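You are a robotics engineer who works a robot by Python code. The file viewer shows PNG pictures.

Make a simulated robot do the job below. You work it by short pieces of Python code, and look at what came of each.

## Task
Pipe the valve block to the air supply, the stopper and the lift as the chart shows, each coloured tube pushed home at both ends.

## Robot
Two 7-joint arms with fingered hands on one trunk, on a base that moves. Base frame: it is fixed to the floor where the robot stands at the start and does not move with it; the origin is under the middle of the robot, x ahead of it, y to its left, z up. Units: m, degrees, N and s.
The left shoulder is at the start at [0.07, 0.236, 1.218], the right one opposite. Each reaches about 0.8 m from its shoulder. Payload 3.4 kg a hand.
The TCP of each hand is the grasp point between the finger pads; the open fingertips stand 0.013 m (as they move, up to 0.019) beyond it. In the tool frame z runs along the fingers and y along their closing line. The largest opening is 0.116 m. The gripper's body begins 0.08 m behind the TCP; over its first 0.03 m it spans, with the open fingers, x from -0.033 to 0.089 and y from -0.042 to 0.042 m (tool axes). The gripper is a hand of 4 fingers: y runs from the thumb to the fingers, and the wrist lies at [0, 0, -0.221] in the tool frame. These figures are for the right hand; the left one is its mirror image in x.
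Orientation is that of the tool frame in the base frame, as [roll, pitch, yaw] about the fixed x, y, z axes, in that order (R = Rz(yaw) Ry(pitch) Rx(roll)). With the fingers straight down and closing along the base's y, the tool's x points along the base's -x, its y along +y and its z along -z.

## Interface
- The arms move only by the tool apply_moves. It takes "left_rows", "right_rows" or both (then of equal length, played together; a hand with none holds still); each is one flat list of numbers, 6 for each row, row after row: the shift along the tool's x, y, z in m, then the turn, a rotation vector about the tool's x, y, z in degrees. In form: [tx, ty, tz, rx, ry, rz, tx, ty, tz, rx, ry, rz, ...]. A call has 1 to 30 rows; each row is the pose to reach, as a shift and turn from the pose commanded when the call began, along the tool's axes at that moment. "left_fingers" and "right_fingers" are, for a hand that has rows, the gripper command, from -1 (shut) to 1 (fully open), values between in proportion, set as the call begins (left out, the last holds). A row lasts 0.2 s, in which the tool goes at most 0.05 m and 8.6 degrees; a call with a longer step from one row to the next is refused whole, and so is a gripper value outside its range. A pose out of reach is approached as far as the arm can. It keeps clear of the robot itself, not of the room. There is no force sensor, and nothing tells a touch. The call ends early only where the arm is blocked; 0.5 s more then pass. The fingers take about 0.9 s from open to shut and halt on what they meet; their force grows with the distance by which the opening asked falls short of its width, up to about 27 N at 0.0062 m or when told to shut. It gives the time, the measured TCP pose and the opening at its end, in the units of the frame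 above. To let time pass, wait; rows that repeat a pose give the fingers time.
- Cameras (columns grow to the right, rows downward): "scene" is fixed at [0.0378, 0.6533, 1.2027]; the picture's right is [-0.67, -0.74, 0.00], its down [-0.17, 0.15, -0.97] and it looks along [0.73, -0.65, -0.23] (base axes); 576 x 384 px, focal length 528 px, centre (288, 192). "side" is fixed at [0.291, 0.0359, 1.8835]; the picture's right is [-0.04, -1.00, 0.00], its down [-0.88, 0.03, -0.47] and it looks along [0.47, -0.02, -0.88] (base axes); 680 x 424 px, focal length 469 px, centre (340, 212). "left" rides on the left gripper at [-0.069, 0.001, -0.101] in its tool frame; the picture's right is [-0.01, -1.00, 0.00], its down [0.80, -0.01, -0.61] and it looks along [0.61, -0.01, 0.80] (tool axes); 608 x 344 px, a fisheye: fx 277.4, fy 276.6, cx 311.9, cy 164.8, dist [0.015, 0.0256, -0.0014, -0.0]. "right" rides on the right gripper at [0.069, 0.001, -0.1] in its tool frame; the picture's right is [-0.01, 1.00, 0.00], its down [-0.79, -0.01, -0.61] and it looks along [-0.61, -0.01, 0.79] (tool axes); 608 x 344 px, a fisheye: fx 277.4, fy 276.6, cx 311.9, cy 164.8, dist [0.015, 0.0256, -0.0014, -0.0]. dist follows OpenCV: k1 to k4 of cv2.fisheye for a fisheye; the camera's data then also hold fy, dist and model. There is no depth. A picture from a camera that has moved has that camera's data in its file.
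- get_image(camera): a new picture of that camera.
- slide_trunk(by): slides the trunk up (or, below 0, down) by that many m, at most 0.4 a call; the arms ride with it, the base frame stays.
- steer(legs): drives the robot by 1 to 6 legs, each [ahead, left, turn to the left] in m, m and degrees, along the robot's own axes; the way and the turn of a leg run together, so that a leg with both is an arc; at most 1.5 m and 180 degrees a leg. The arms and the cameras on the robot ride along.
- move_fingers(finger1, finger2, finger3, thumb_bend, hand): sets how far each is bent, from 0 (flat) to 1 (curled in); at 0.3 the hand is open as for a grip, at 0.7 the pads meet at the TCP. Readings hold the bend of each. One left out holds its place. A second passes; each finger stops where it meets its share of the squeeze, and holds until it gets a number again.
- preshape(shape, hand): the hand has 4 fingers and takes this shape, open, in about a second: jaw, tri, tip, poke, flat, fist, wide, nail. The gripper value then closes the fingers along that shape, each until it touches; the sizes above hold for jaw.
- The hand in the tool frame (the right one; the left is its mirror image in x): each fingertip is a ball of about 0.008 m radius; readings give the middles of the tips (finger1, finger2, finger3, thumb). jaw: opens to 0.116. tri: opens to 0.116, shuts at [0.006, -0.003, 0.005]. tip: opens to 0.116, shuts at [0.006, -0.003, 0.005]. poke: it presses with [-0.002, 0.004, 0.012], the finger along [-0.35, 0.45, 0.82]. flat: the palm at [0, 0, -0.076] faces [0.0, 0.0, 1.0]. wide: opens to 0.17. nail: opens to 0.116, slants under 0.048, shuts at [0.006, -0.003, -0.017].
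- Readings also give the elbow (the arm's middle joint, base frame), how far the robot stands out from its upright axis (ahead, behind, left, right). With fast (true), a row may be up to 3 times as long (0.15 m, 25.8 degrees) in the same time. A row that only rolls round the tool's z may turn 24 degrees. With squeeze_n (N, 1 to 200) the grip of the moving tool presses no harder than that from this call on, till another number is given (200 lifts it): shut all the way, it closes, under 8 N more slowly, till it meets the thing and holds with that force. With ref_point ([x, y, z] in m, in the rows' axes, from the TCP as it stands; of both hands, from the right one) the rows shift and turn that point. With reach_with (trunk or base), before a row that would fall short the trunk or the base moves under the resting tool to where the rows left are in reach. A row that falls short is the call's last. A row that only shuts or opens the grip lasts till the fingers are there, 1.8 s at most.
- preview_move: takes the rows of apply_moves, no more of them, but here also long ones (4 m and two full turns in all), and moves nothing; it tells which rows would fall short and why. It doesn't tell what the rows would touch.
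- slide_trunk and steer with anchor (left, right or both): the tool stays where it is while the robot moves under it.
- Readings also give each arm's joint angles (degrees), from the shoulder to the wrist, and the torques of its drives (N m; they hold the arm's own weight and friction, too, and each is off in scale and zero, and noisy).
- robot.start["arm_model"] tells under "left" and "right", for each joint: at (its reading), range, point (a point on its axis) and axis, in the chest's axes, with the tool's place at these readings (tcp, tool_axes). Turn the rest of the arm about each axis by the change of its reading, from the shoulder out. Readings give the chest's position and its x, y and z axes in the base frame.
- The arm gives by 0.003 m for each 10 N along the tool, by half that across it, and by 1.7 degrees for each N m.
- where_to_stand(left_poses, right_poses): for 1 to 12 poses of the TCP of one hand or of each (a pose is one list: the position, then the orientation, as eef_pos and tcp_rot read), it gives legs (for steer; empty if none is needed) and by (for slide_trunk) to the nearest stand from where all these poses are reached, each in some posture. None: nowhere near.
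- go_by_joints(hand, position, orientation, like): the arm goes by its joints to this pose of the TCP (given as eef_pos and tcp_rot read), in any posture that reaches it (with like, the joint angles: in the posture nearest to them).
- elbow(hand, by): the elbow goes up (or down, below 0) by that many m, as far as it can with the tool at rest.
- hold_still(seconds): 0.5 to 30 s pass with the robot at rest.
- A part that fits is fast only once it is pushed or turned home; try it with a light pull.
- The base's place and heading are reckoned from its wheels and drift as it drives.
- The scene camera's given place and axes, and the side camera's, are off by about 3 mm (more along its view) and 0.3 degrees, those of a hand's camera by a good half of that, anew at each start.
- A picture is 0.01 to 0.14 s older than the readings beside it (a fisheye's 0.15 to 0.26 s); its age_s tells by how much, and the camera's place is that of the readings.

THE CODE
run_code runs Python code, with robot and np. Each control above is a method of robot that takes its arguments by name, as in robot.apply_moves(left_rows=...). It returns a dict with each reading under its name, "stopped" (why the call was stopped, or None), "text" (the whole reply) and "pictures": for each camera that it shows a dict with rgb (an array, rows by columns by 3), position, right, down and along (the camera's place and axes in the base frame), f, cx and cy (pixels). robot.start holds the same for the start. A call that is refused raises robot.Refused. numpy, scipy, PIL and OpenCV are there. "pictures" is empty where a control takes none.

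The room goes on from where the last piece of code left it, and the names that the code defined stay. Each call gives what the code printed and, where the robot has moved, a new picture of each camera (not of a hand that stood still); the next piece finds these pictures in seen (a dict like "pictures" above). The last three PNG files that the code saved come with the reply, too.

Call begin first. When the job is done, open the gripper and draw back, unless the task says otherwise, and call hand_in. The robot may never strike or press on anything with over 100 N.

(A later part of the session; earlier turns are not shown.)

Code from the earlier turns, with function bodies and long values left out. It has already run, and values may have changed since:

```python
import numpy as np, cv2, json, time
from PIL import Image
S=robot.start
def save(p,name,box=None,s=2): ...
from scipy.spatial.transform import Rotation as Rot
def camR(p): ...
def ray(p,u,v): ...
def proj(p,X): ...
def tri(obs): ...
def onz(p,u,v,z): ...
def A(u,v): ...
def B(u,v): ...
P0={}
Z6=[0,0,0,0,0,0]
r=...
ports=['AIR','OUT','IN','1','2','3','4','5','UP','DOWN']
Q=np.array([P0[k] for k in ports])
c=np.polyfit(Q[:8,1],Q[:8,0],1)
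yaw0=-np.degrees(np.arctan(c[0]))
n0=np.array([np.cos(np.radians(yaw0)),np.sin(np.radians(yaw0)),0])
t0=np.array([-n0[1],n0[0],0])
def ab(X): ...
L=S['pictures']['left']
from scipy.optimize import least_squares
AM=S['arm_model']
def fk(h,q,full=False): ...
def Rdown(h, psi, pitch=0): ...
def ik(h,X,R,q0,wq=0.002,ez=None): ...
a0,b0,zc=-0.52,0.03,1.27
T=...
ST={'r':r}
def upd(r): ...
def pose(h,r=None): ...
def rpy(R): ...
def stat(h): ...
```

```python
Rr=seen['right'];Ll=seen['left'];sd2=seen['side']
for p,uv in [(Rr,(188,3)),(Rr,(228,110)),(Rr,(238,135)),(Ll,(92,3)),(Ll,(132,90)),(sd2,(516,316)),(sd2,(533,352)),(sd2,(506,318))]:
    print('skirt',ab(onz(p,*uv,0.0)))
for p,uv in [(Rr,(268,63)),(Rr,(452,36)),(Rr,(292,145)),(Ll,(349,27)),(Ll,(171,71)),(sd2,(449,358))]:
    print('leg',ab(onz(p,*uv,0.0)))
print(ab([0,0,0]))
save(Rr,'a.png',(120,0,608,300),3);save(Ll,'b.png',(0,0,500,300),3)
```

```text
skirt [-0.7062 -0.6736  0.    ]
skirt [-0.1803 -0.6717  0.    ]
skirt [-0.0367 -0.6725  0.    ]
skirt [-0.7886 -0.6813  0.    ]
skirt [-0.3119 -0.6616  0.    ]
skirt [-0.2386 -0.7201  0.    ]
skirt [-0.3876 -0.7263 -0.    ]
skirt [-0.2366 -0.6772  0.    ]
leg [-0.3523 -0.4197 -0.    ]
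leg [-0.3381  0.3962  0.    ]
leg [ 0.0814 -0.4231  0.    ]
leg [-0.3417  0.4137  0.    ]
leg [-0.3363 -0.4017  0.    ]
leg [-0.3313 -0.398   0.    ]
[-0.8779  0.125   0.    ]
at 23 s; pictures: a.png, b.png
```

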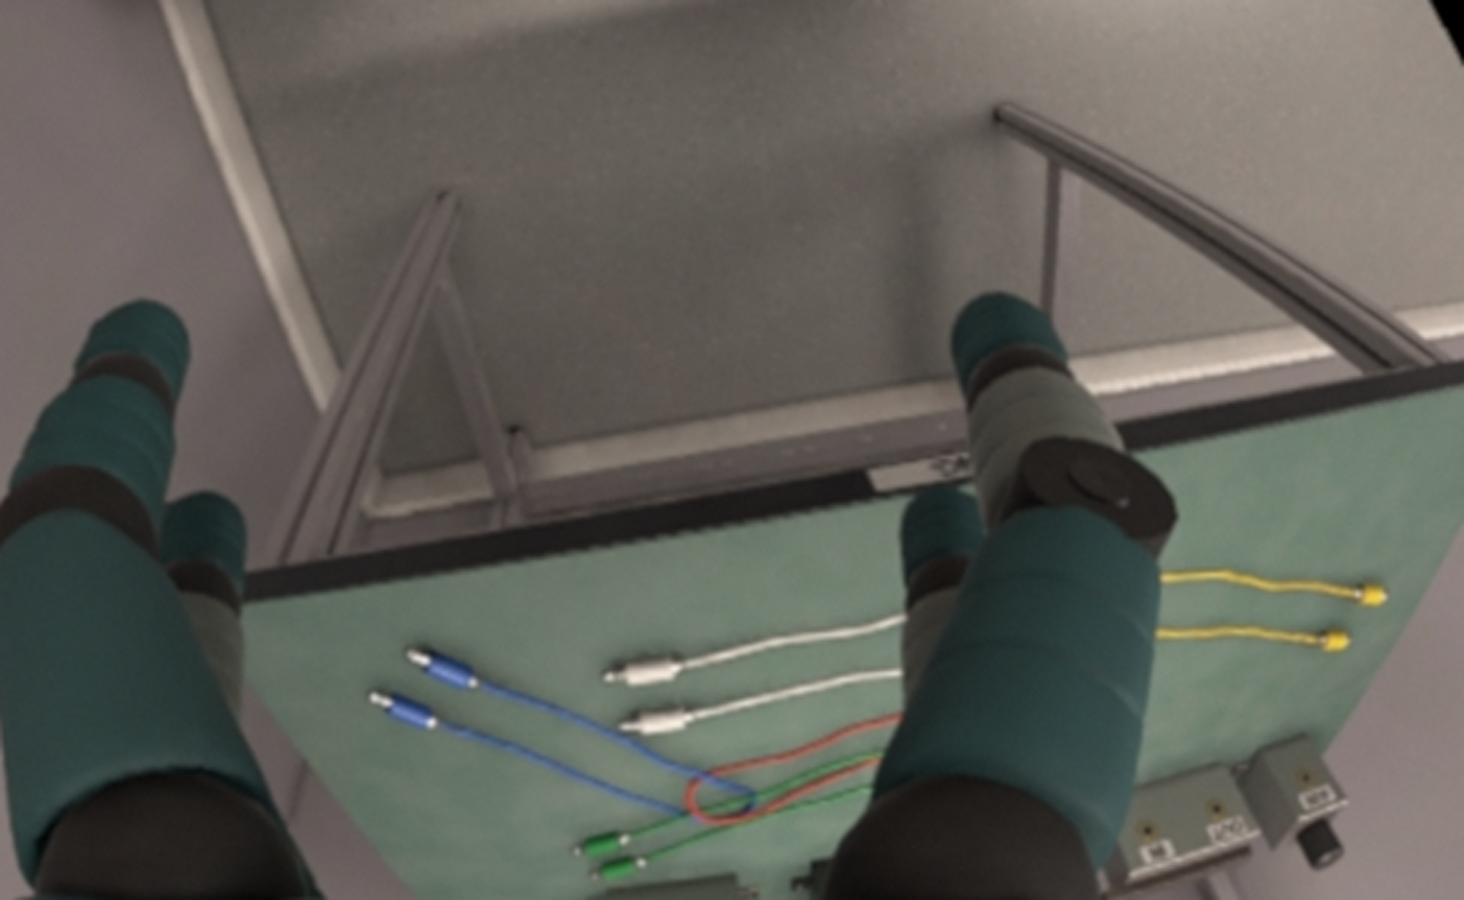

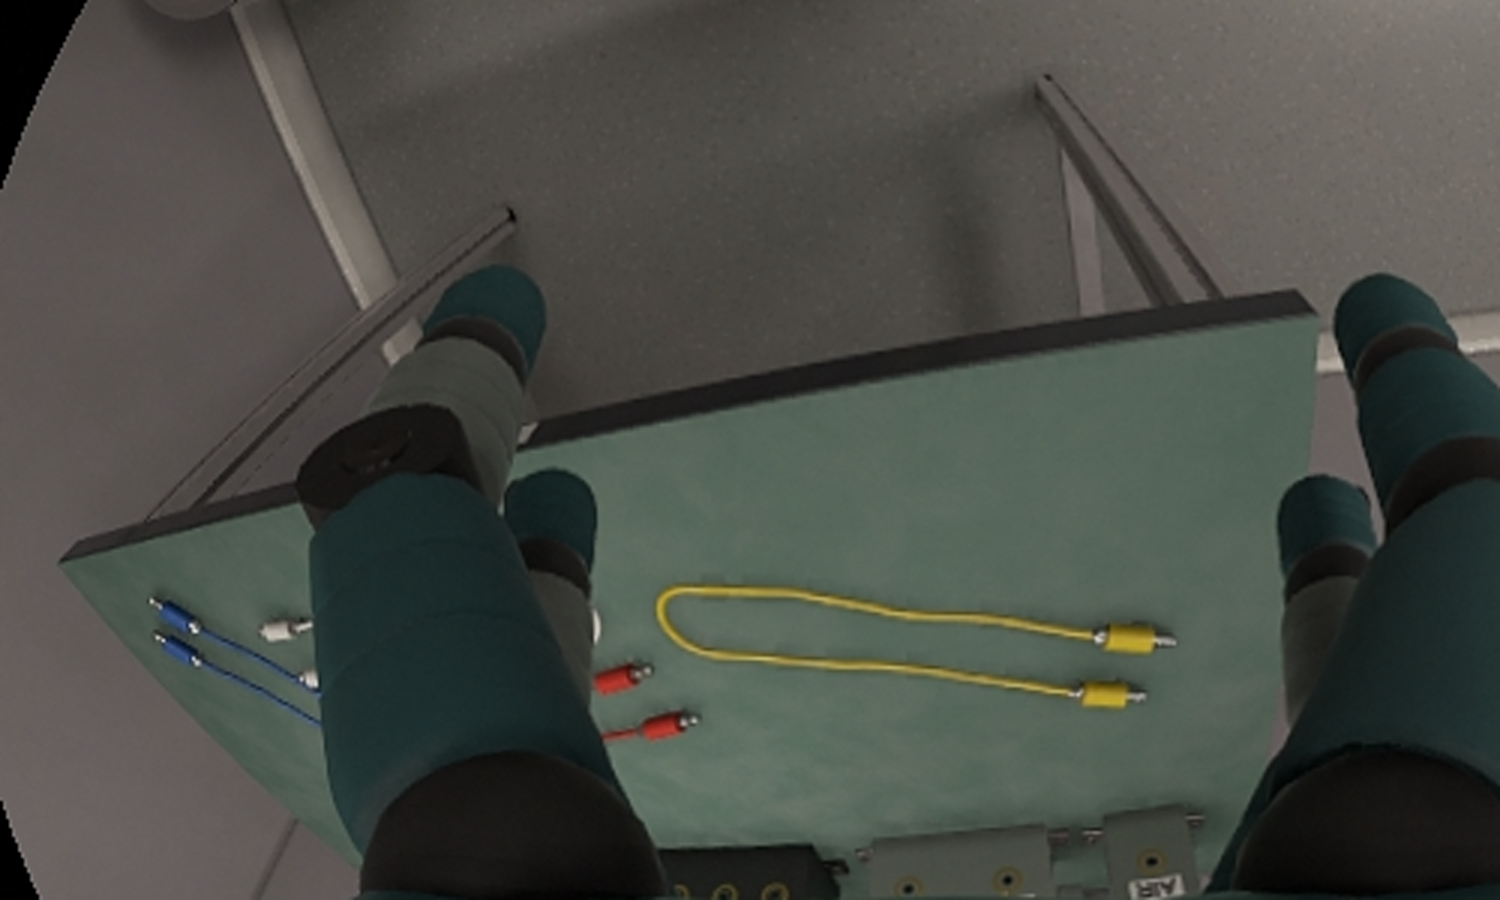

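```python
upd(robot.steer(legs=[[0,0,11.8],[0.20,-0.075,0],[0.155,0,0]]))
print(ST['r']['text'])
x,y,hd=ST['r']['robot x, y, heading']; print(ab([x,y,0]),hd-yaw0)
```

```text
t: 27.4
left_eef_pos: [0.6689, 0.3048, 1.0598]
left_tcp_rot: [179.9, 0.3, 11.7]
left_gripper_width: 0.116
left_shape: jaw
left_bend: [0.3, 0.3, 0.3, 0.3]
left_fingertips: [[-0.0193, 0.0662, 0.0054], [0.0193, 0.0657, 0.0051], [0.0191, -0.0658, 0.0048], [-0.0188, -0.0656, 0.0049]]
left_joint angles: [87.1, 72.3, -86.2, 132.1, 90.2, -91.4, -30.2]
left_joint torques: [6.68, 1.74, 3.39, 0.07, 0.07, 0.2, -0.18]
left_elbow: [0.4413, 0.5099, 1.2732]
right_eef_pos: [0.765, -0.1654, 1.06]
right_tcp_rot: [179.9, -0.2, -168.6]
right_gripper_width: 0.1157
right_shape: jaw
right_bend: [0.3, 0.3, 0.3, 0.25]
right_fingertips: [[0.0191, 0.0658, 0.0053], [-0.018, 0.0654, 0.0054], [-0.0192, -0.0658, 0.0046], [0.0187, -0.0662, 0.0044]]
right_joint angles: [86.4, 72.3, -85.2, 131.9, 90.2, -91.6, -30.2]
right_joint torques: [5.27, 1.12, 7.68, 0.09, 0.01, -0.12, -0.07]
right_elbow: [0.6352, -0.4432, 1.2725]
trunk travel left (down, up): [-0.784, 0.156]
robot x, y, heading: [0.3597, -0.0033, 11.6]
stands out: [0.412, 0.263, 0.552, 0.552]
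chest position: [0.3672, -0.0018, 1.2771]
chest axes: [[0.9796, 0.2009, -0.0036], [-0.2009, 0.9796, 0.0], [0.0035, 0.0007, 1.0]]
[-0.5261  0.0496  0.    ] 0.021436041583951848
at 27 s; pictures: scene, right, left, side
```

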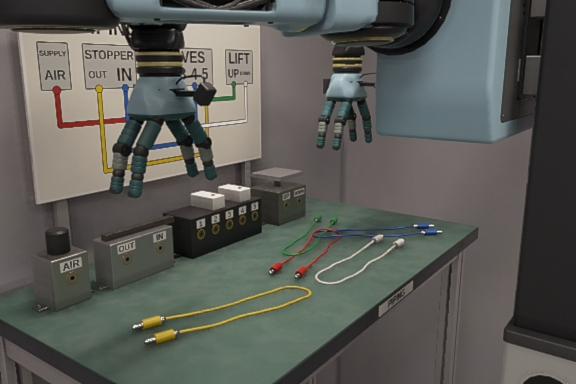

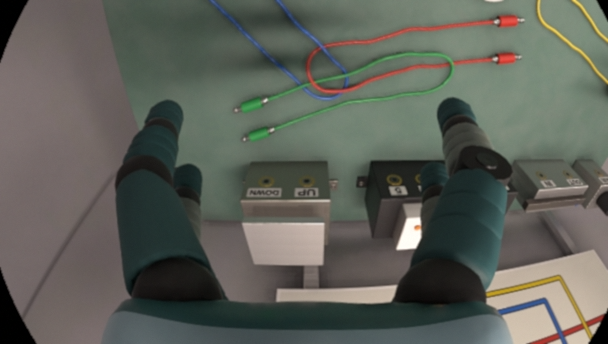

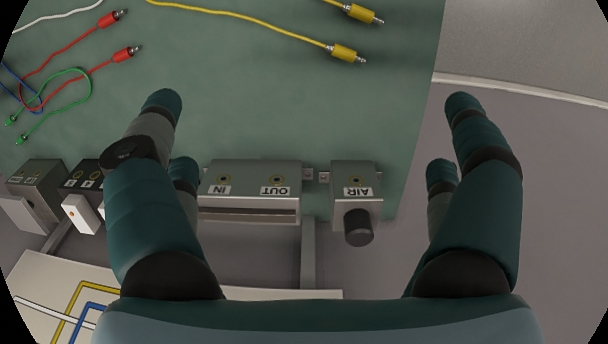

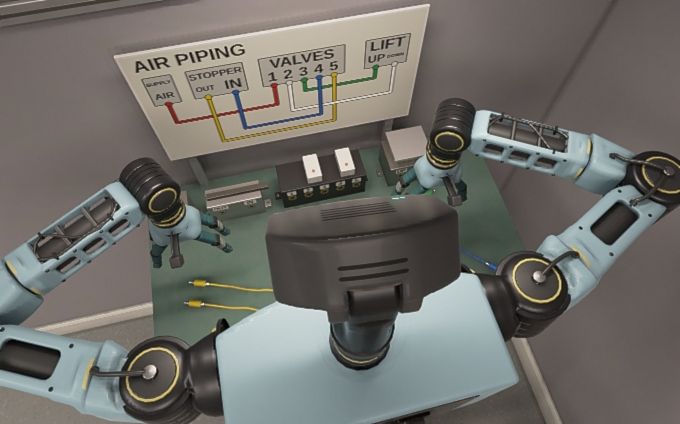

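```python
O3=np.array([P0['3'][0],P0['3'][1],0.]); RB=np.array([n0,t0,[0,0,1]]).T
def W(a,b,z): return O3+RB@np.array([a,b,z])
def ab(X): return RB.T@(np.array(X)-O3)
def RH(h,psi,pitch=0): return Rdown(h,psi+yaw0,pitch)
def bpose(h,r=None):
    X,R=pose(h,r); f=RB.T@R[:,0]*(-1 if h=='right' else 1); y=RB.T@R[:,1]*(1 if h=='right' else -1)
    return ab(X),round(np.degrees(np.arctan2(f[1],f[0])),2),round(-np.degrees(np.arcsin(f[2])),2),round(np.degrees(np.arcsin(y[2])),2)
def stat(h):
    r=ST['r']; print(h,*bpose(h),'w',r[h+'_gripper_width'],'q',r[h+'_joint angles'],'el',ab(r[h+'_elbow']).round(3))
def mkrows(X0,R0,way,step,astep):
    rows=[];Xp,Rp=X0,R0
    for X,R in way:
        rv=Rot.from_matrix(Rp.T@R).as_rotvec()
        n=max(1,int(np.ceil(max(np.linalg.norm(X-Xp)/step,np.degrees(np.linalg.norm(rv))/astep))))
        for i in range(1,n+1):
            Xi=Xp+(X-Xp)*i/n; Ri=Rp@Rot.from_rotvec(rv*i/n).as_matrix(); rows.append((Xi,Ri))
        Xp,Rp=X,R
    return rows
def torel(X0,R0,rows):
    o=[]
    for X,R in rows: o+=list(R0.T@(X-X0))+list(np.degrees(Rot.from_matrix(R0.T@R).as_rotvec()))
    return [float(v) for v in o]
def path(h,way,step=0.025,astep=6,**kw):
    X0,R0=pose(h); rows=mkrows(X0,R0,way,step,astep)
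    while rows:
        k=min(len(rows),25); ch,rows=rows[:k],rows[k:]
        r=upd(robot.apply_moves(**{h+'_rows':torel(X0,R0,ch)},**kw))
        X0,R0=ch[-1]
        if r.get('stopped'): print(r['text'][:600]); return False
        Xm,Rm=pose(h)
        if np.linalg.norm(Xm-X0)>0.008: print('OFF',ab(Xm),ab(X0),r['text'][:500]); return False
    return True
def go(h,a,b,z,psi=0,pitch=0,**kw): return path(h,[(W(a,b,z),RH(h,psi,pitch))],**kw)
def rel(h,da=0,db=0,dz=0,step=0.01,**kw):
    X0,R0=pose(h); d=RB@np.array([da,db,dz]); rows=mkrows(X0,R0,[(X0+d,R0)],step,6)
    r=upd(robot.apply_moves(**{h+'_rows':torel(X0,R0,rows)},**kw)); return r
def grip(h,w=None,g=None,n=4,**kw):
    if g is None: g=w/0.116*2-1
    return upd(robot.apply_moves(**{h+'_rows':Z6*n,h+'_fingers':float(g)},**kw))
def snap(cam,n=1):
    ps=[robot.get_image(camera=cam)['pictures'][cam] for i in range(n)]
    p=dict(ps[-1]); p['rgb']=np.clip(np.mean([q['rgb'].astype(float) for q in ps],0)+.5,0,255).astype(np.uint8); return p
def projv(p,X):
    d=(np.asarray(X)-p['position'])@camR(p)
    if p.get('model')=='fisheye':
        r=np.hypot(d[...,0],d[...,1])+1e-12; th=np.arctan2(r,d[...,2]); k=p['dist']
        td=th*(1+k[0]*th**2+k[1]*th**4+k[2]*th**6+k[3]*th**8)
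        return np.stack([p['cx']+p['f']*td*d[...,0]/r,p['cy']+p['fy']*td*d[...,1]/r],-1)
    return np.stack([p['cx']+p['f']*d[...,0]/d[...,2],p['cy']+p['f']*d[...,1]/d[...,2]],-1)
def zoom(p,box,s=6,name=None,tick=10,marks=(),gam=1.0):
    x0,y0,x1,y1=[int(v) for v in box]; x0=max(x0,0);y0=max(y0,0)
    im=cv2.resize(np.ascontiguousarray(p['rgb'][y0:y1,x0:x1]),None,fx=s,fy=s,interpolation=cv2.INTER_CUBIC)
    if gam!=1: im=(255*(im/255.)**gam).astype(np.uint8)
    for u in range((x0//tick+1)*tick,x1,tick):
        X=int((u-x0+.5)*s); cv2.line(im,(X,0),(X,8),(255,255,0),1); cv2.putText(im,str(u),(X-12,20),0,0.38,(255,255,0),1)
    for v in range((y0//tick+1)*tick,y1,tick):
        Y=int((v-y0+.5)*s); cv2.line(im,(0,Y),(8,Y),(255,255,0),1); cv2.putText(im,str(v),(10,Y+4),0,0.38,(255,255,0),1)
    for m in marks:
        cv2.drawMarker(im,(int((m[0]-x0+.5)*s),int((m[1]-y0+.5)*s)),(255,0,255),cv2.MARKER_CROSS,9,1)
    if name: Image.fromarray(im).save(name)
    return im
def top(p,a_rng,b_rng,z=0.858,res=0.00025,name=None,tick=0.01,gam=1.0):
    aa=np.arange(a_rng[1],a_rng[0],-res); bb=np.arange(b_rng[1],b_rng[0],-res)
    Bm,Am=np.meshgrid(bb,aa); X=O3+np.stack([Am,Bm,np.full_like(Am,z)],-1)@RB.T
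    uv=projv(p,X).astype(np.float32); im=cv2.remap(p['rgb'],uv[...,0],uv[...,1],cv2.INTER_CUBIC)
    if gam!=1: im=(255*(im/255.)**gam).astype(np.uint8)
    for b in np.arange(np.ceil(b_rng[0]/tick),b_rng[1]/tick)*tick:
        x=int(round((b_rng[1]-b)/res)); cv2.putText(im,'%d'%round(b*1000),(x-14,12),0,0.38,(255,255,0),1)
        for a in np.arange(np.ceil(a_rng[0]/tick),a_rng[1]/tick)*tick:
            y=int(round((a_rng[1]-a)/res)); cv2.circle(im,(x,y),1,(255,255,0),-1)
    for a in np.arange(np.ceil(a_rng[0]/tick),a_rng[1]/tick)*tick:
        y=int(round((a_rng[1]-a)/res)); cv2.putText(im,'%d'%round(a*1000),(1,y+4),0,0.38,(255,255,0),1)
    if name: Image.fromarray(im).save(name)
    return im
go('right',-0.14,-0.15,0.94,0); stat('right')
go('left',-0.14,0.335,0.93,0); stat('left')
pr=snap('right',2); pl=snap('left',2)
top(pr,(-0.22,-0.02),(-0.3,0.0),0.855,0.00025,'a.png',0.02)
top(pl,(-0.23,-0.12),(0.27,0.39),0.858,0.000125,'b.png',0.01)
```

```text
right [-0.1413 -0.1499  0.9393] -0.18 0.2 0.0 w 0.1157 q [72.8, 58.9, -93.4, 121.4, 72.9, -79.3, -25.5] el [-0.294 -0.405  1.225]
left [-0.1417  0.3346  0.9305] 0.02 -0.0 -0.0 w 0.116 q [72.1, 73.0, -94.4, 120.4, 74.2, -74.3, -40.2] el [-0.354  0.538  1.241]
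at 32 s; pictures: scene, right, left, side, a.png, b.png
```

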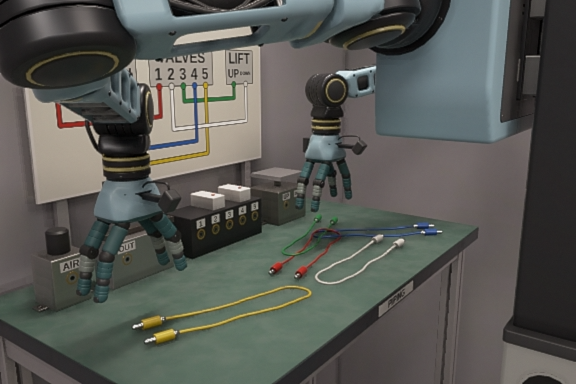

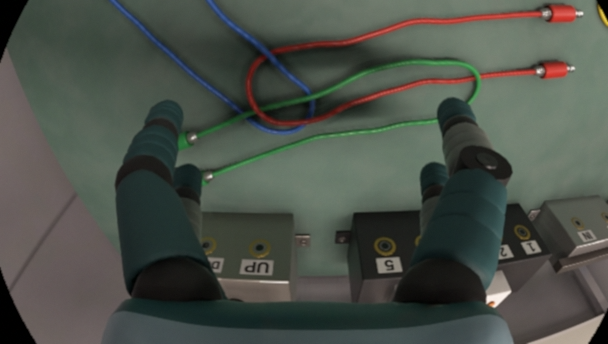

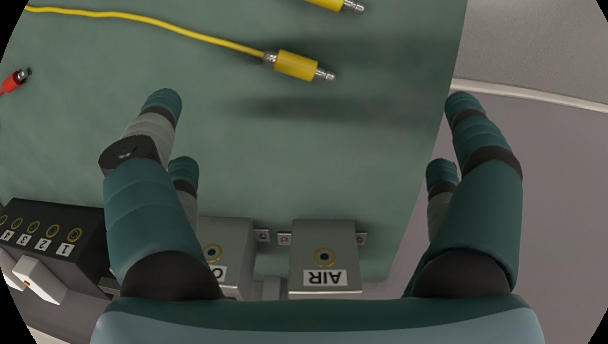

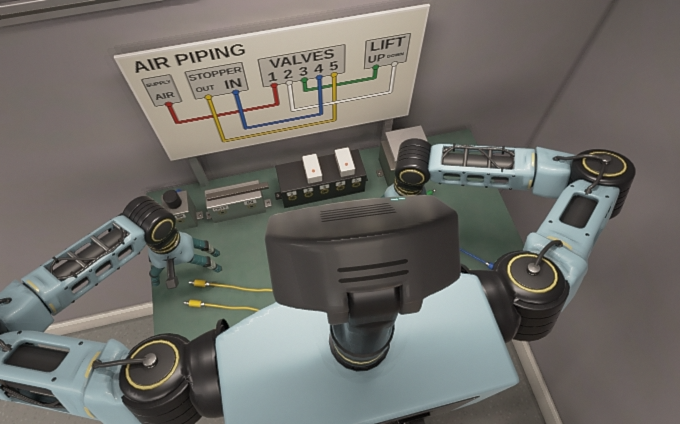

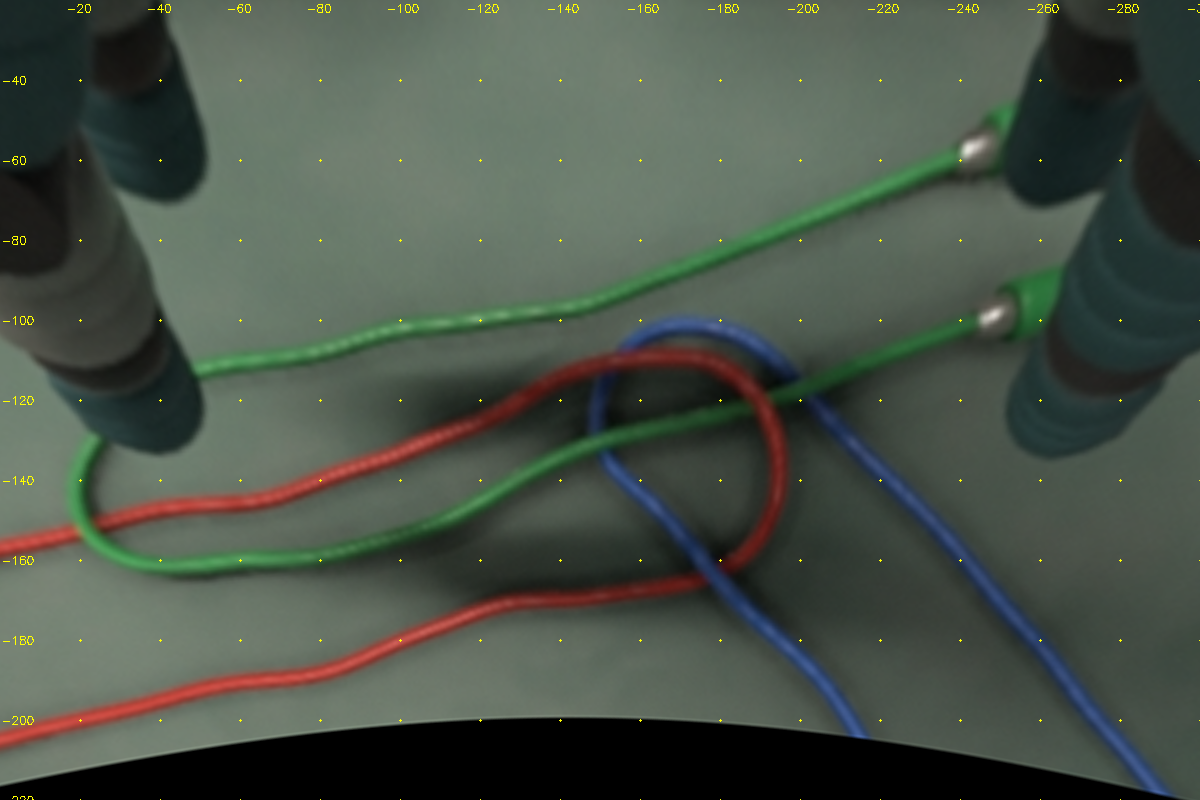

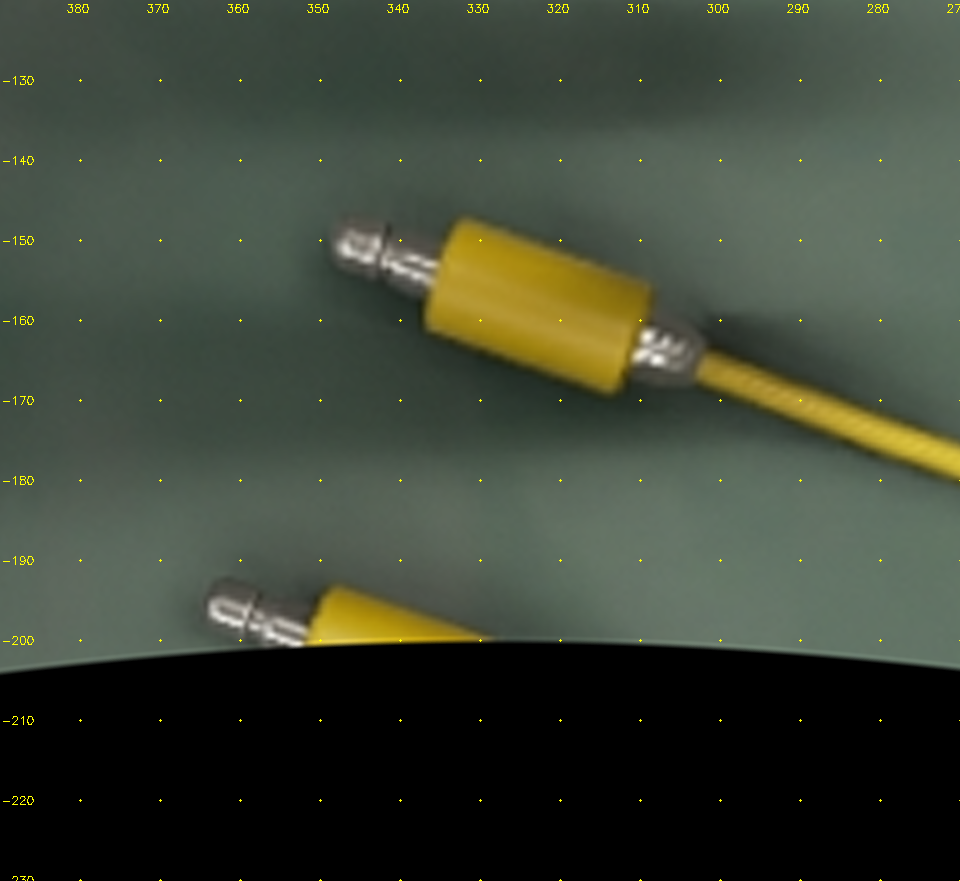

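```python
def face(p,b,z=0.895,a=0.0,hw=0.02,res=0.0001,hh=None):
    hh=hh or hw
    bb=b+np.arange(hw,-hw-1e-9,-res); zz=z+np.arange(hh,-hh-1e-9,-res)
    Bm,Zm=np.meshgrid(bb,zz); X=O3+np.stack([np.full_like(Bm,a),Bm,Zm],-1)@RB.T
    uv=projv(p,X).astype(np.float32); return cv2.remap(p['rgb'],uv[...,0],uv[...,1],cv2.INTER_CUBIC)
VL=[]
grip('left',w=0.10)
for a,b,z,psi,pit in [(-0.06,0.35,0.92,0,0),(-0.05,0.35,0.91,0,-30),(-0.06,0.25,0.92,0,-30)]:
    go('left',a,b,z,psi,pit); stat('left'); robot.hold_still(seconds=0.5); VL.append(snap('left',2))
Image.fromarray(np.hstack([face(VL[0],0.35),face(VL[1],0.35),face(VL[2],0.25)])).save('a.png')
zoom(VL[1],(230,130,400,280),6,'b.png')
```

```text
left [-0.0587  0.35    0.9192] 0.02 0.1 -0.0 w 0.0997 q [73.2, 61.0, -93.3, 98.2, 79.2, -73.5, -51.0] el [-0.304  0.514  1.232]
left [-0.0499  0.3499  0.9121] -0.18 -30.1 -0.17 w 0.0997 q [63.6, 74.4, -95.5, 118.4, 38.1, -49.7, -25.3] el [-0.365  0.542  1.234]
left [-0.0601  0.2501  0.9201] 0.42 -29.9 -0.0 w 0.0997 q [64.8, 59.5, -96.2, 122.5, 32.7, -65.2, -11.2] el [-0.307  0.507  1.207]
at 40 s; pictures: scene, left, side, a.png, b.png
```

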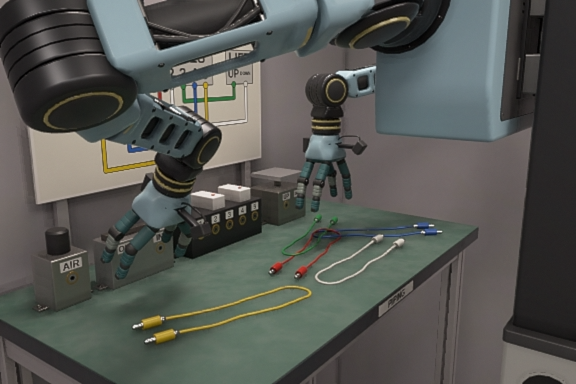

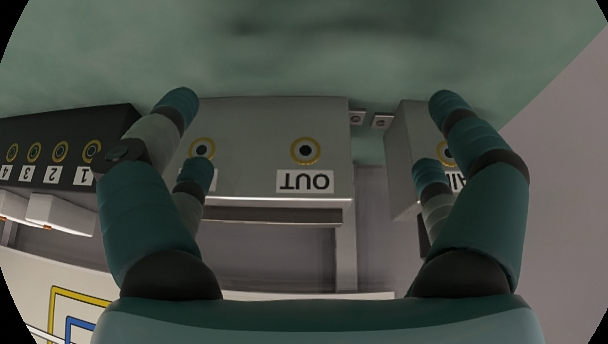

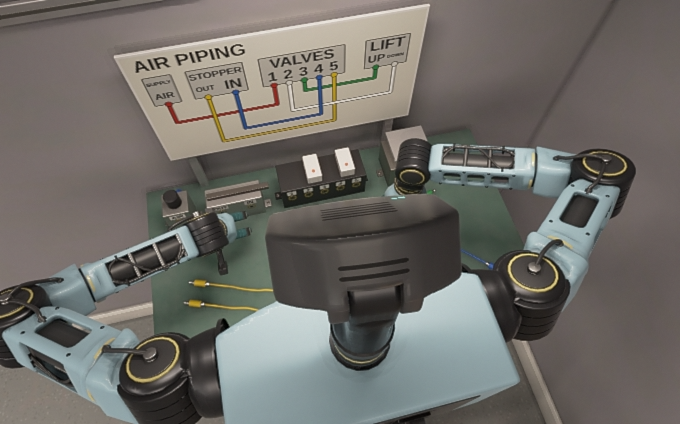

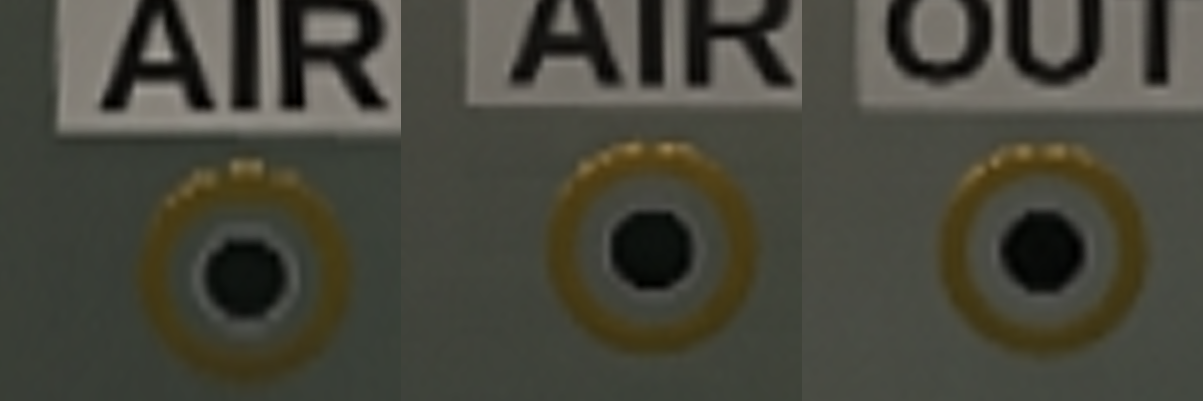

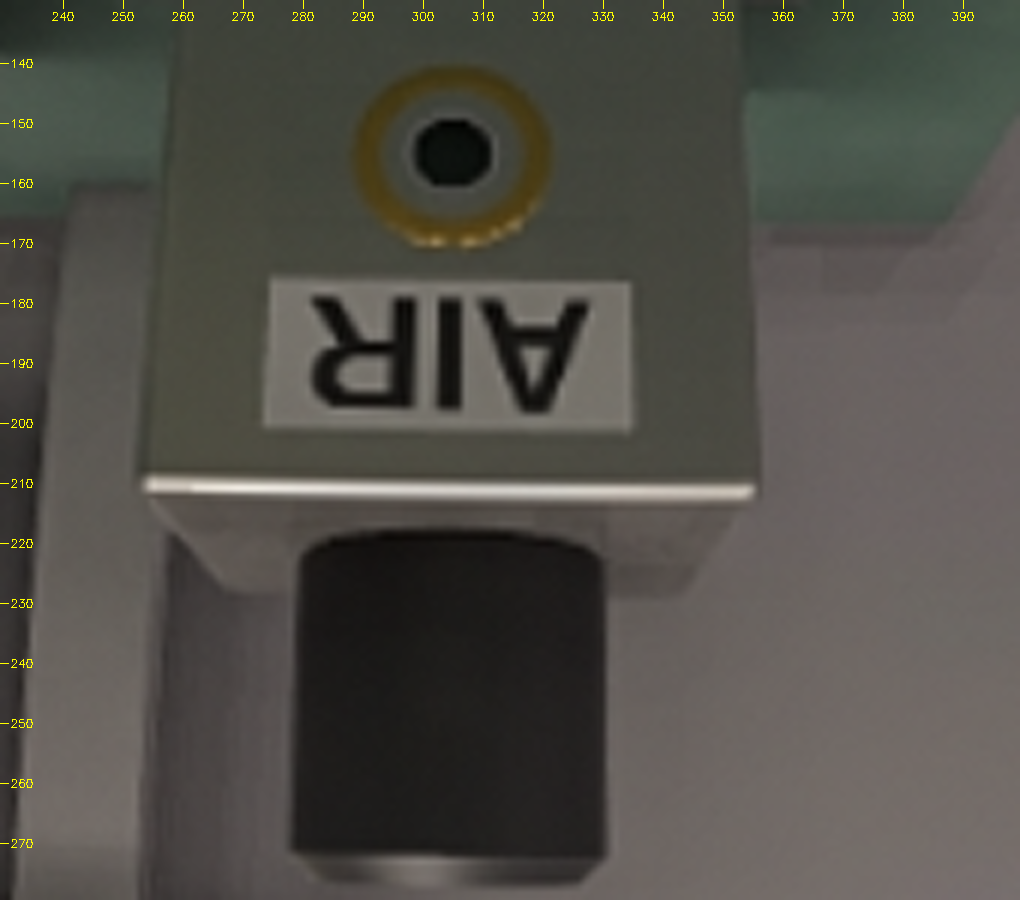

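```python
go('right',-0.18,-0.25,0.98,0)
for a,b,z,psi,pit in [(-0.08,0.28,0.93,-35,0),(-0.08,0.24,0.93,35,0),(-0.07,0.18,0.92,0,0),(-0.08,0.12,0.93,-35,-20),(-0.06,0.06,0.92,0,0),(-0.09,0.04,0.93,0,-30),(-0.08,0.0,0.93,-30,0),(-0.08,0.04,0.94,40,0),(-0.14,0.12,0.97,0,-10)]:
    ok=go('left',a,b,z,psi,pit); stat('left')
    if not ok: break
    robot.hold_still(seconds=0.5); VL.append(snap('left',2))
go('left',-0.18,0.30,0.98,0)
VR=[]
grip('right',w=0.10)
for a,b,z,psi,pit in [(-0.07,-0.22,0.92,0,0),(-0.07,-0.22,0.93,0,-30),(-0.08,-0.2,0.93,-35,0),(-0.08,-0.22,0.93,35,0),(-0.07,-0.08,0.92,0,0),(-0.08,-0.06,0.93,35,-20),(-0.06,0.0,0.92,0,0),(-0.09,0.0,0.93,0,-30),(-0.08,0.03,0.93,30,0),(-0.08,0.0,0.94,-40,0),(-0.14,-0.1,0.97,0,-10)]:
    ok=go('right',a,b,z,psi,pit); stat('right')
    if not ok: break
    robot.hold_still(seconds=0.5); VR.append(snap('right',2))
print(len(VL),len(VR))
```

```text
left [-0.0811  0.2801  0.9273] -34.98 -0.1 -0.3 w 0.0997 q [75.4, 56.0, -95.6, 106.4, 76.9, -75.4, -72.5] el [-0.282  0.494  1.229]
left [-0.0786  0.2412  0.9297] 35.02 -0.2 0.4 w 0.0997 q [73.6, 49.4, -92.7, 105.3, 75.2, -78.7, 2.6] el [-0.262  0.474  1.221]
left [-0.07    0.1798  0.9211] 0.02 -0.2 -0.1 w 0.0997 q [74.7, 38.2, -95.0, 99.6, 75.3, -77.7, -26.5] el [-0.231  0.435  1.216]
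left [-0.0805  0.1195  0.9292] -35.28 -20.0 0.09 w 0.0997 q [75.2, 40.9, -100.3, 114.8, 55.8, -62.6, -42.9] el [-0.235  0.441  1.214]
left [-0.0586  0.0612  0.9203] 0.12 0.1 0.0 w 0.0997 q [72.8, 15.2, -92.4, 82.6, 74.2, -81.3, -20.9] el [-0.193  0.331  1.197]
left [-0.0904  0.0387  0.9295] 0.12 -30.0 -0.26 w 0.0997 q [75.2, 16.2, -105.3, 109.1, 39.5, -82.1, 12.9] el [-0.195  0.333  1.199]
left [-0.0829  0.      0.9291] -30.08 0.3 0.2 w 0.0997 q [76.5, 5.2, -96.4, 78.8, 78.1, -80.4, -44.7] el [-0.189  0.282  1.208]
left [-0.0778  0.0415  0.9403] 40.22 -0.1 -0.2 w 0.0997 q [75.2, 14.1, -92.4, 87.1, 75.6, -83.2, 24.4] el [-0.191  0.324  1.207]
left [-0.1416  0.1196  0.9709] -0.28 -9.8 -0.0 w 0.0997 q [81.3, 35.0, -98.8, 122.1, 66.4, -82.1, -0.3] el [-0.217  0.417  1.234]
right [-0.0715 -0.2192  0.92  ] -0.18 0.2 -0.1 w 0.0992 q [71.2, 59.3, -91.6, 102.8, 76.3, -75.1, -44.3] el [-0.298 -0.406  1.227]
right [-0.0676 -0.2205  0.9299] -0.08 -30.0 0.17 w 0.0992 q [63.1, 73.8, -93.7, 125.3, 36.0, -56.5, -20.5] el [-0.361 -0.44   1.233]
right [-0.0814 -0.2     0.9309] -34.78 0.1 -0.2 w 0.0992 q [71.3, 58.9, -89.9, 106.9, 75.9, -77.9, -5.6] el [-0.294 -0.407  1.224]
right [-0.0808 -0.221   0.9284] 34.62 0.0 -0.1 w 0.0992 q [73.8, 61.7, -92.7, 106.6, 77.3, -75.9, -78.0] el [-0.307 -0.415  1.231]
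right [-0.0671 -0.0773  0.9204] 0.12 -0.4 -0.1 w 0.0992 q [72.3, 37.6, -92.2, 99.2, 73.4, -79.4, -26.6] el [-0.231 -0.332  1.209]
right [-0.0825 -0.061   0.9314] 34.92 -20.0 0.09 w 0.0992 q [71.0, 49.7, -95.7, 118.3, 56.0, -62.7, -49.1] el [-0.264 -0.377  1.214]
right [-0.0624  0.001   0.9204] 0.22 0.0 0.1 w 0.0992 q [70.9, 23.0, -90.2, 89.1, 72.4, -81.8, -22.9] el [-0.207 -0.266  1.192]
right [-0.0882 -0.0006  0.9295] 0.02 -30.0 0.17 w 0.0992 q [71.0, 30.2, -101.7, 117.8, 34.7, -81.7, 6.7] el [-0.217 -0.298  1.19 ]
right [-0.0801  0.0286  0.9286] 29.82 0.1 -0.1 w 0.0992 q [76.4, 19.0, -95.9, 90.7, 76.6, -80.1, -46.3] el [-0.194 -0.25   1.21 ]
right [-0.0789 -0.0005  0.9407] -39.98 -0.1 0.0 w 0.0992 q [73.0, 25.4, -90.1, 95.8, 73.6, -84.2, 21.3] el [-0.203 -0.28   1.202]
right [-0.1404 -0.1004  0.9705] 0.02 -10.0 0.3 w 0.0992 q [77.7, 53.2, -96.2, 129.4, 64.1, -80.2, -10.9] el [-0.273 -0.389  1.236]
12 11
at 101 s; pictures: scene, right, left, side
```

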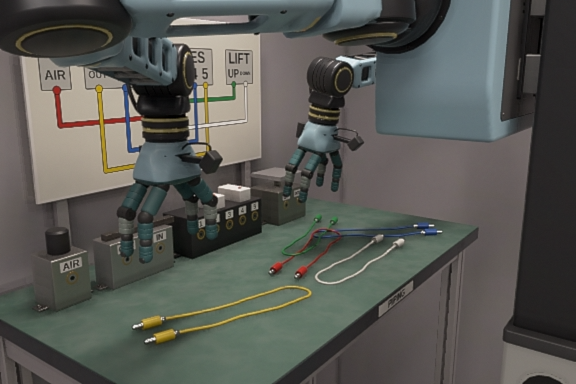

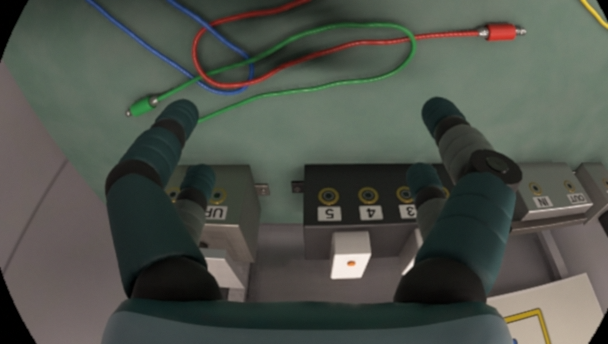

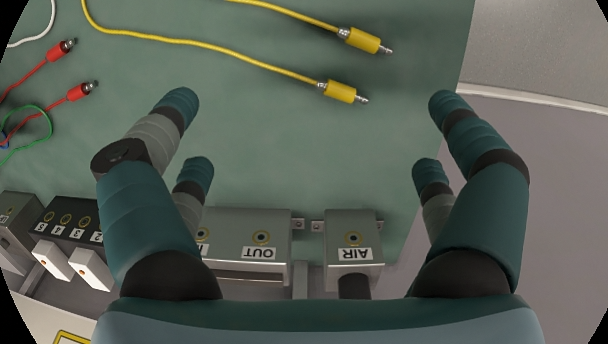

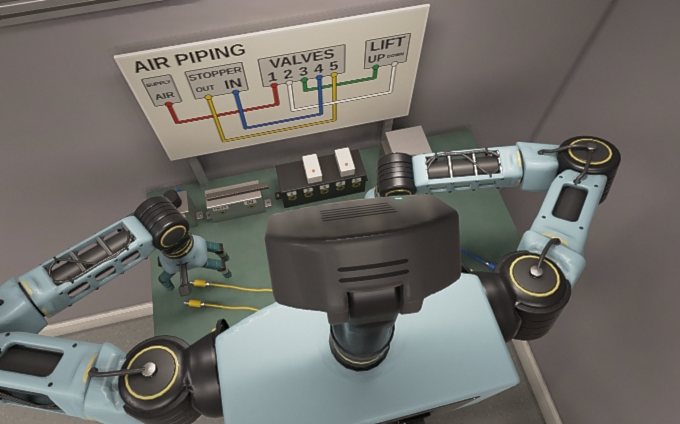

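```python
PB={'AIR':.35,'OUT':.25,'IN':.18,'1':.08,'2':.04,'3':0,'4':-.04,'5':-.08,'UP':-.194,'DOWN':-.244}
res=0.0002
yy,xx=np.mgrid[-65:66,-65:66]*res; rr=np.hypot(xx,yy)
TPL=cv2.GaussianBlur(((rr>0.0078)&(rr<0.0104)).astype(np.float32),(0,0),3)
def yel(im): im=im.astype(np.float32); return (im[...,0]+im[...,1])/2-im[...,2]
def peak(C):
    j,i=np.unravel_index(np.argmax(C),C.shape)
    if min(i,j)==0 or j==C.shape[0]-1 or i==C.shape[1]-1: return None
    dx=(C[j,i-1]-C[j,i+1])/(2*(C[j,i-1]-2*C[j,i]+C[j,i+1])); dy=(C[j-1,i]-C[j+1,i])/(2*(C[j-1,i]-2*C[j,i]+C[j+1,i]))
    return i+dx,j+dy,C[j,i]
def findring(p,b,z=0.892,a=0.0,hw=0.025):
    uv=projv(p,W(a,b,z))
    if not(15<uv[0]<593 and 15<uv[1]<290): return None
    im=face(p,b,z,a,hw,res); C=cv2.matchTemplate(yel(im),TPL,cv2.TM_CCOEFF_NORMED); pk=peak(C)
    if pk is None: return None
    bb=b+hw-(pk[0]+65)*res; zz=z+hw-(pk[1]+65)*res
    return bb,zz,pk[2],projv(p,W(a,bb,zz))
OB=[]
for h,V in(('left',VL),('right',VR)):
    for i,p in enumerate(V):
        s=''
        for k,b in PB.items():
            f=findring(p,b-0.003)
            if f and f[2]>0.72 and np.linalg.norm(W(0,b,.89)-p['position'])<0.33: OB.append((h,i,k,f[3])); s+=' %s(%.1f,%.1f,%.2f)'%(k,(f[0]-b)*1e3,f[1]*1e3,f[2])
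        print(h,i,s)
def corr(p,c):
    q=dict(p); R=camR(p); q['position']=p['position']+R@c[:3]; R2=R@Rot.from_rotvec(c[3:6]).as_matrix()
    q['right'],q['down'],q['along']=R2.T; return q
keys=list(PB); views=[('left',i) for i in range(len(VL))]+[('right',i) for i in range(len(VR))]
def unpack(x): return {'left':x[0:6],'right':x[6:12]},x[12:15],x[15:25],x[25:].reshape(-1,6)
def fres(x):
    C,g,db,dv=unpack(x); e=[]; cams={}
    for j,(h,i) in enumerate(views):
        p=dict((VL if h=='left' else VR)[i]); R=camR(p); dR=Rot.from_rotvec(dv[j,3:]).as_matrix()
        tcp=p['position']+R@np.array([0,0.005,0.12])
        p['position']=tcp+dR@(p['position']-tcp)+dv[j,:3]; p['right'],p['down'],p['along']=(dR@R).T; cams[h,i]=corr(p,C[h])
    for h,i,k,uv in OB:
        b=PB[k]+db[keys.index(k)]; e.append((projv(cams[h,i],W(g[0]+g[2]*b,b,0.892+g[1]))-uv)/0.25)
    e.append(dv[:,:3].ravel()/0.001); e.append(dv[:,3:].ravel()/0.003)
    for h in C: e.append(C[h][:3]/0.002); e.append(C[h][3:]/0.004)
    return np.concatenate(e)
sol=least_squares(fres,np.zeros(25+6*len(views)),x_scale=0.001,loss='soft_l1')
C,g,db,dv=unpack(sol.x); cov=np.linalg.inv(sol.jac.T@sol.jac); sdv=np.sqrt(np.diag(cov))
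print(C,g,db*1e3,sdv[:25]*1e3,sep='\n'); print('pix rms',np.std(sol.fun[:2*len(OB)])*.25,'pose',dv.std(0))
```

```text
left 0  AIR(-4.4,887.6,0.93)
left 1  AIR(-5.0,890.3,0.96)
left 2  OUT(-4.0,890.1,0.96) 1(-13.7,889.6,0.83)
left 3  OUT(-6.8,889.0,0.93) IN(-11.2,888.7,0.88)
left 4  AIR(3.9,887.3,0.85) OUT(-2.3,887.2,0.92) 1(-13.9,886.9,0.92)
left 5  OUT(0.1,887.3,0.82) IN(-4.5,887.2,0.93)
left 6  OUT(1.5,889.7,0.95) 1(-8.2,889.1,0.93) 2(-10.6,888.9,0.91) 3(-13.2,888.7,0.88)
left 7  1(-3.1,886.9,0.92) 2(-6.3,886.7,0.91)
left 8  OUT(6.1,891.2,0.87) 1(-2.1,890.8,0.95) 2(-4.1,890.7,0.95) 3(-6.0,890.6,0.94)
left 9  IN(6.8,887.9,0.90) 3(-4.5,887.4,0.92) 4(-7.2,887.2,0.92) 5(-10.0,887.0,0.90)
left 10  IN(4.8,886.6,0.78) 1(-1.7,886.3,0.90) 2(-4.4,886.2,0.91) 3(-6.8,886.1,0.74) 4(-10.2,885.8,0.77) 5(-12.8,885.7,0.92)
left 11  IN(-1.7,888.0,0.89) 1(-6.2,887.9,0.90) 2(-7.9,888.0,0.88)
right 0  2(0.7,891.5,0.73) 3(-0.2,891.5,0.78) 4(-0.9,891.5,0.79) UP(-4.7,891.7,0.88) DOWN(-8.1,891.6,0.91)
right 1  2(-1.5,893.3,0.79) 3(-2.2,893.4,0.82) 4(-2.9,893.3,0.86) UP(-5.7,893.4,0.91) DOWN(-8.7,893.5,0.92)
right 2  4(-1.8,890.9,0.89) 5(-3.0,890.8,0.90) UP(-6.7,890.3,0.88) DOWN(-10.7,890.0,0.86)
right 3  5(-0.7,892.0,0.79) UP(-2.5,891.8,0.87)
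right 4  4(-4.3,891.4,0.90) 5(-5.4,891.4,0.89)
right 5  1(1.5,891.8,0.80) 2(0.5,891.9,0.84) 3(-0.5,891.9,0.88) 4(-1.4,892.1,0.90) 5(-2.4,892.2,0.91) UP(-5.4,892.4,0.92)
right 6  IN(0.2,891.6,0.80) 2(-3.4,891.7,0.90) 3(-4.5,891.8,0.89) 4(-5.6,891.8,0.90) UP(-10.1,891.8,0.76)
right 7  1(-3.3,894.6,0.75) 2(-3.8,894.8,0.90) 3(-4.4,894.8,0.90) 4(-5.1,894.8,0.90) UP(-7.8,894.8,0.83) DOWN(-10.7,894.8,0.75)
right 8  1(0.5,891.9,0.87) 2(-0.6,891.8,0.89) 5(-3.9,891.5,0.89)
right 9  IN(-0.7,888.4,0.85) 2(-6.0,887.8,0.75) 3(-7.8,887.9,0.88) 4(-9.4,887.9,0.85) 5(-11.1,887.7,0.80)
right 10  4(-4.3,892.1,0.85) 5(-5.1,892.1,0.85)
{'left': array([ 0.0004,  0.0019,  0.0026, -0.0013, -0.0001, -0.0017]), 'right': array([ 0.0003, -0.0015, -0.0021, -0.0013,  0.0017, -0.    ])}
[-0.0057  0.0034  0.0005]
[-3.9292 -3.6815 -3.6324 -3.7755 -3.8537 -3.9015 -4.0482 -4.0993 -4.3007 -6.4099]
[0.7331 0.9989 0.9363 2.4384 2.0681 1.6821 0.7201 0.9796 0.9783 2.5534 1.9086 1.637  0.5662 1.086  1.9908 0.9487 0.7513 0.7573 0.6748 0.6607 0.658  0.6647
 0.6858 0.8046 0.946 ]
pix rms 0.057029902071454384 pose [0.0004 0.0005 0.0004 0.0007 0.0003 0.0006]
at 101 s; pictures: none, as the robot has not moved
```

```python
CC={h:C[h].copy() for h in C}
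O3=W(g[0],-0.0039,0); O3[2]=0
PB.update({'DOWN':-0.2464,'UP':-0.1944,'AIR':0.350,'OUT':0.2502,'IN':0.1802}); PZ=0.8954; TZ=0.8504
_snap=snap
def snap(cam,n=1):
    p=_snap(cam,n); return corr(p,CC[cam]) if cam in CC else p
def toolcam(h,p,r):
    X,R=pose(h,r); q=dict(p); q['position']=R.T@(p['position']-X); q['right'],q['down'],q['along']=(R.T@camR(p)).T; return q
def plane(p,org,e1,e2,r1,r2,res):
    U,V=np.meshgrid(np.arange(r1[0],r1[1],res),np.arange(r2[0],r2[1],res))
    X=np.array(org)+U[...,None]*np.array(e1)+V[...,None]*np.array(e2); uv=projv(p,X).astype(np.float32)
    return cv2.remap(p['rgb'],uv[...,0],uv[...,1],cv2.INTER_CUBIC)
def grid(im,r1,r2,res,tick=0.01):
    im=im.copy()
    for u in np.arange(np.ceil(r1[0]/tick),r1[1]/tick)*tick:
        x=int(round((u-r1[0])/res)); cv2.putText(im,'%d'%round(u*1000),(x-10,12),0,0.38,(255,255,0),1)
        for v in np.arange(np.ceil(r2[0]/tick),r2[1]/tick)*tick: cv2.circle(im,(x,int(round((v-r2[0])/res))),1,(255,255,0),-1)
    for v in np.arange(np.ceil(r2[0]/tick),r2[1]/tick)*tick: cv2.putText(im,'%d'%round(v*1000),(1,int(round((v-r2[0])/res))+4),0,0.38,(255,255,0),1)
    return im
grip('left',w=0.0145); grip('right',w=0.0145)
TC={};ims=[]
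for h in('left','right'):
    r=upd(robot.get_image(camera=h)); p=corr(r['pictures'][h],CC[h]); TC[h]=toolcam(h,p,r); print(h,TC[h]['position'],camR(TC[h]),r[h+'_fingertips'],r[h+'_gripper_width'])
    sx=1 if h=='right' else -1
    r1=(-0.06,0.06); r2=(-0.06,0.025)
    ims.append(grid(plane(TC[h],[0.019*sx,0,0],[0,1,0],[0,0,1],r1,r2,0.0002),r1,r2,0.0002))
Image.fromarray(np.hstack(ims)).save('a.png')
```

```text
Traceback (most recent call last):
  File "code13", line 24, in <module>
    r=upd(robot.get_image(camera=h)); p=corr(r['pictures'][h],CC[h]); TC[h]=toolcam(h,p,r); print(h,TC[h]['position'],camR(TC[h]),r[h+'_fingertips'],r[h+'_gripper_width'])
                                                                            ~~~~~~~^^^^^^^
  File "code13", line 9, in toolcam
    X,R=pose(h,r); q=dict(p); q['position']=R.T@(p['position']-X); q['right'],q['down'],q['along']=(R.T@camR(p)).T; return q
        ~~~~^^^^^
  File "code6", line 8, in pose
    r=r or ST['r']; return np.array(r[h+'_eef_pos']),Rot.from_euler('xyz',r[h+'_tcp_rot'],degrees=True).as_matrix()
                                    ~^^^^^^^^^^^^^^
KeyError: 'left_eef_pos'
at 105 s; pictures: scene, right, left, side
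```

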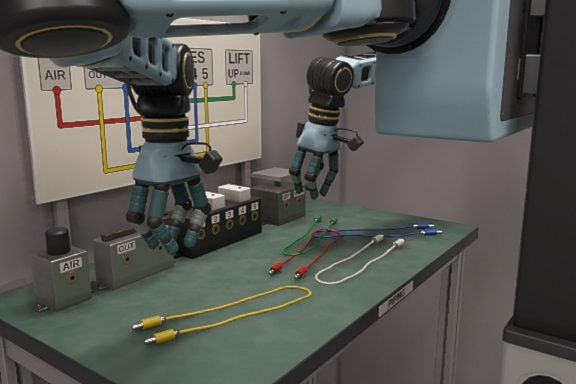

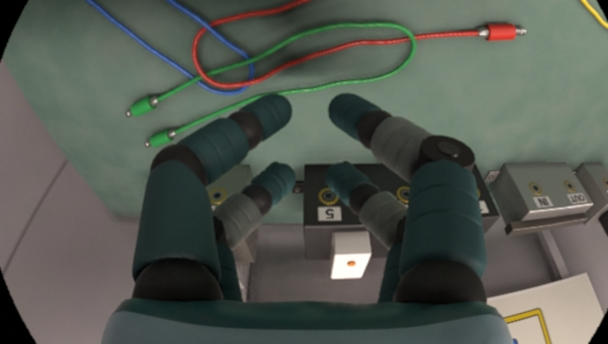

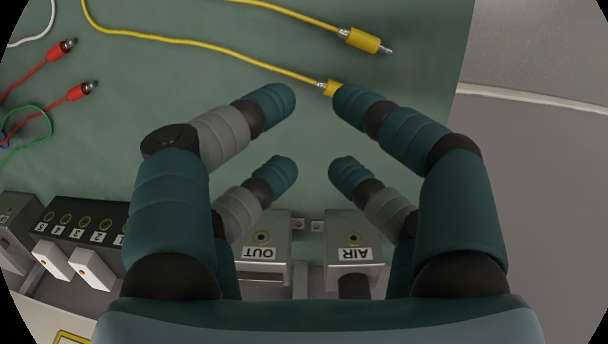

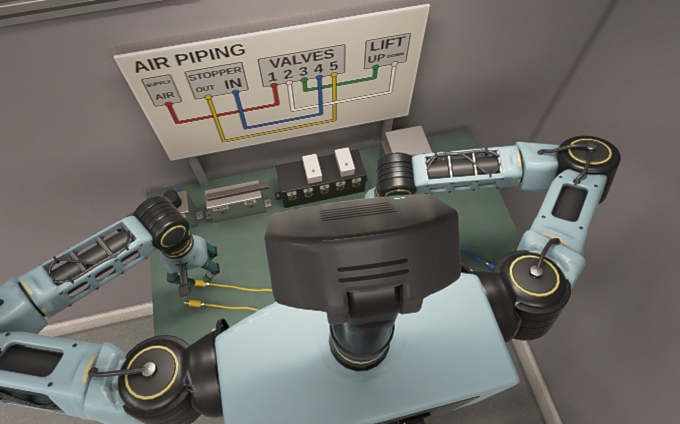

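```python
r=upd(robot.hold_still(seconds=0.5))
TC={};ims=[]
for h in('left','right'):
    p=snap(h,2); TC[h]=toolcam(h,p,r); print(h,TC[h]['position'],camR(TC[h]),r[h+'_fingertips'],r[h+'_gripper_width'])
    sx=1 if h=='right' else -1
    r1=(-0.06,0.06); r2=(-0.06,0.025)
    ims.append(np.vstack([grid(plane(TC[h],[s*0.019*sx,0,0],[0,1,0],[0,0,1],r1,r2,0.0002),r1,r2,0.0002) for s in(1,-1)]))
Image.fromarray(np.hstack(ims)).save('a.png')
```

```text
left [-0.0652  0.002  -0.099 ] [[-0.0093  0.7942  0.6076]
 [-1.     -0.0088 -0.0039]
 [ 0.0022 -0.6076  0.7942]] [[-0.0195, 0.0146, 0.0052], [0.019, 0.0149, 0.0054], [0.0187, -0.0146, 0.0054], [-0.0189, -0.0154, 0.0054]] 0.0144
right [ 0.0706  0.0004 -0.1032] [[-0.0049 -0.7961 -0.6051]
 [ 1.     -0.0031 -0.004 ]
 [ 0.0013 -0.6052  0.7961]] [[0.019, 0.0157, 0.0047], [-0.0193, 0.0158, 0.0052], [-0.0192, -0.0147, 0.0055], [0.0192, -0.0149, 0.0048]] 0.0145
at 106 s; pictures: scene, side, a.png
```

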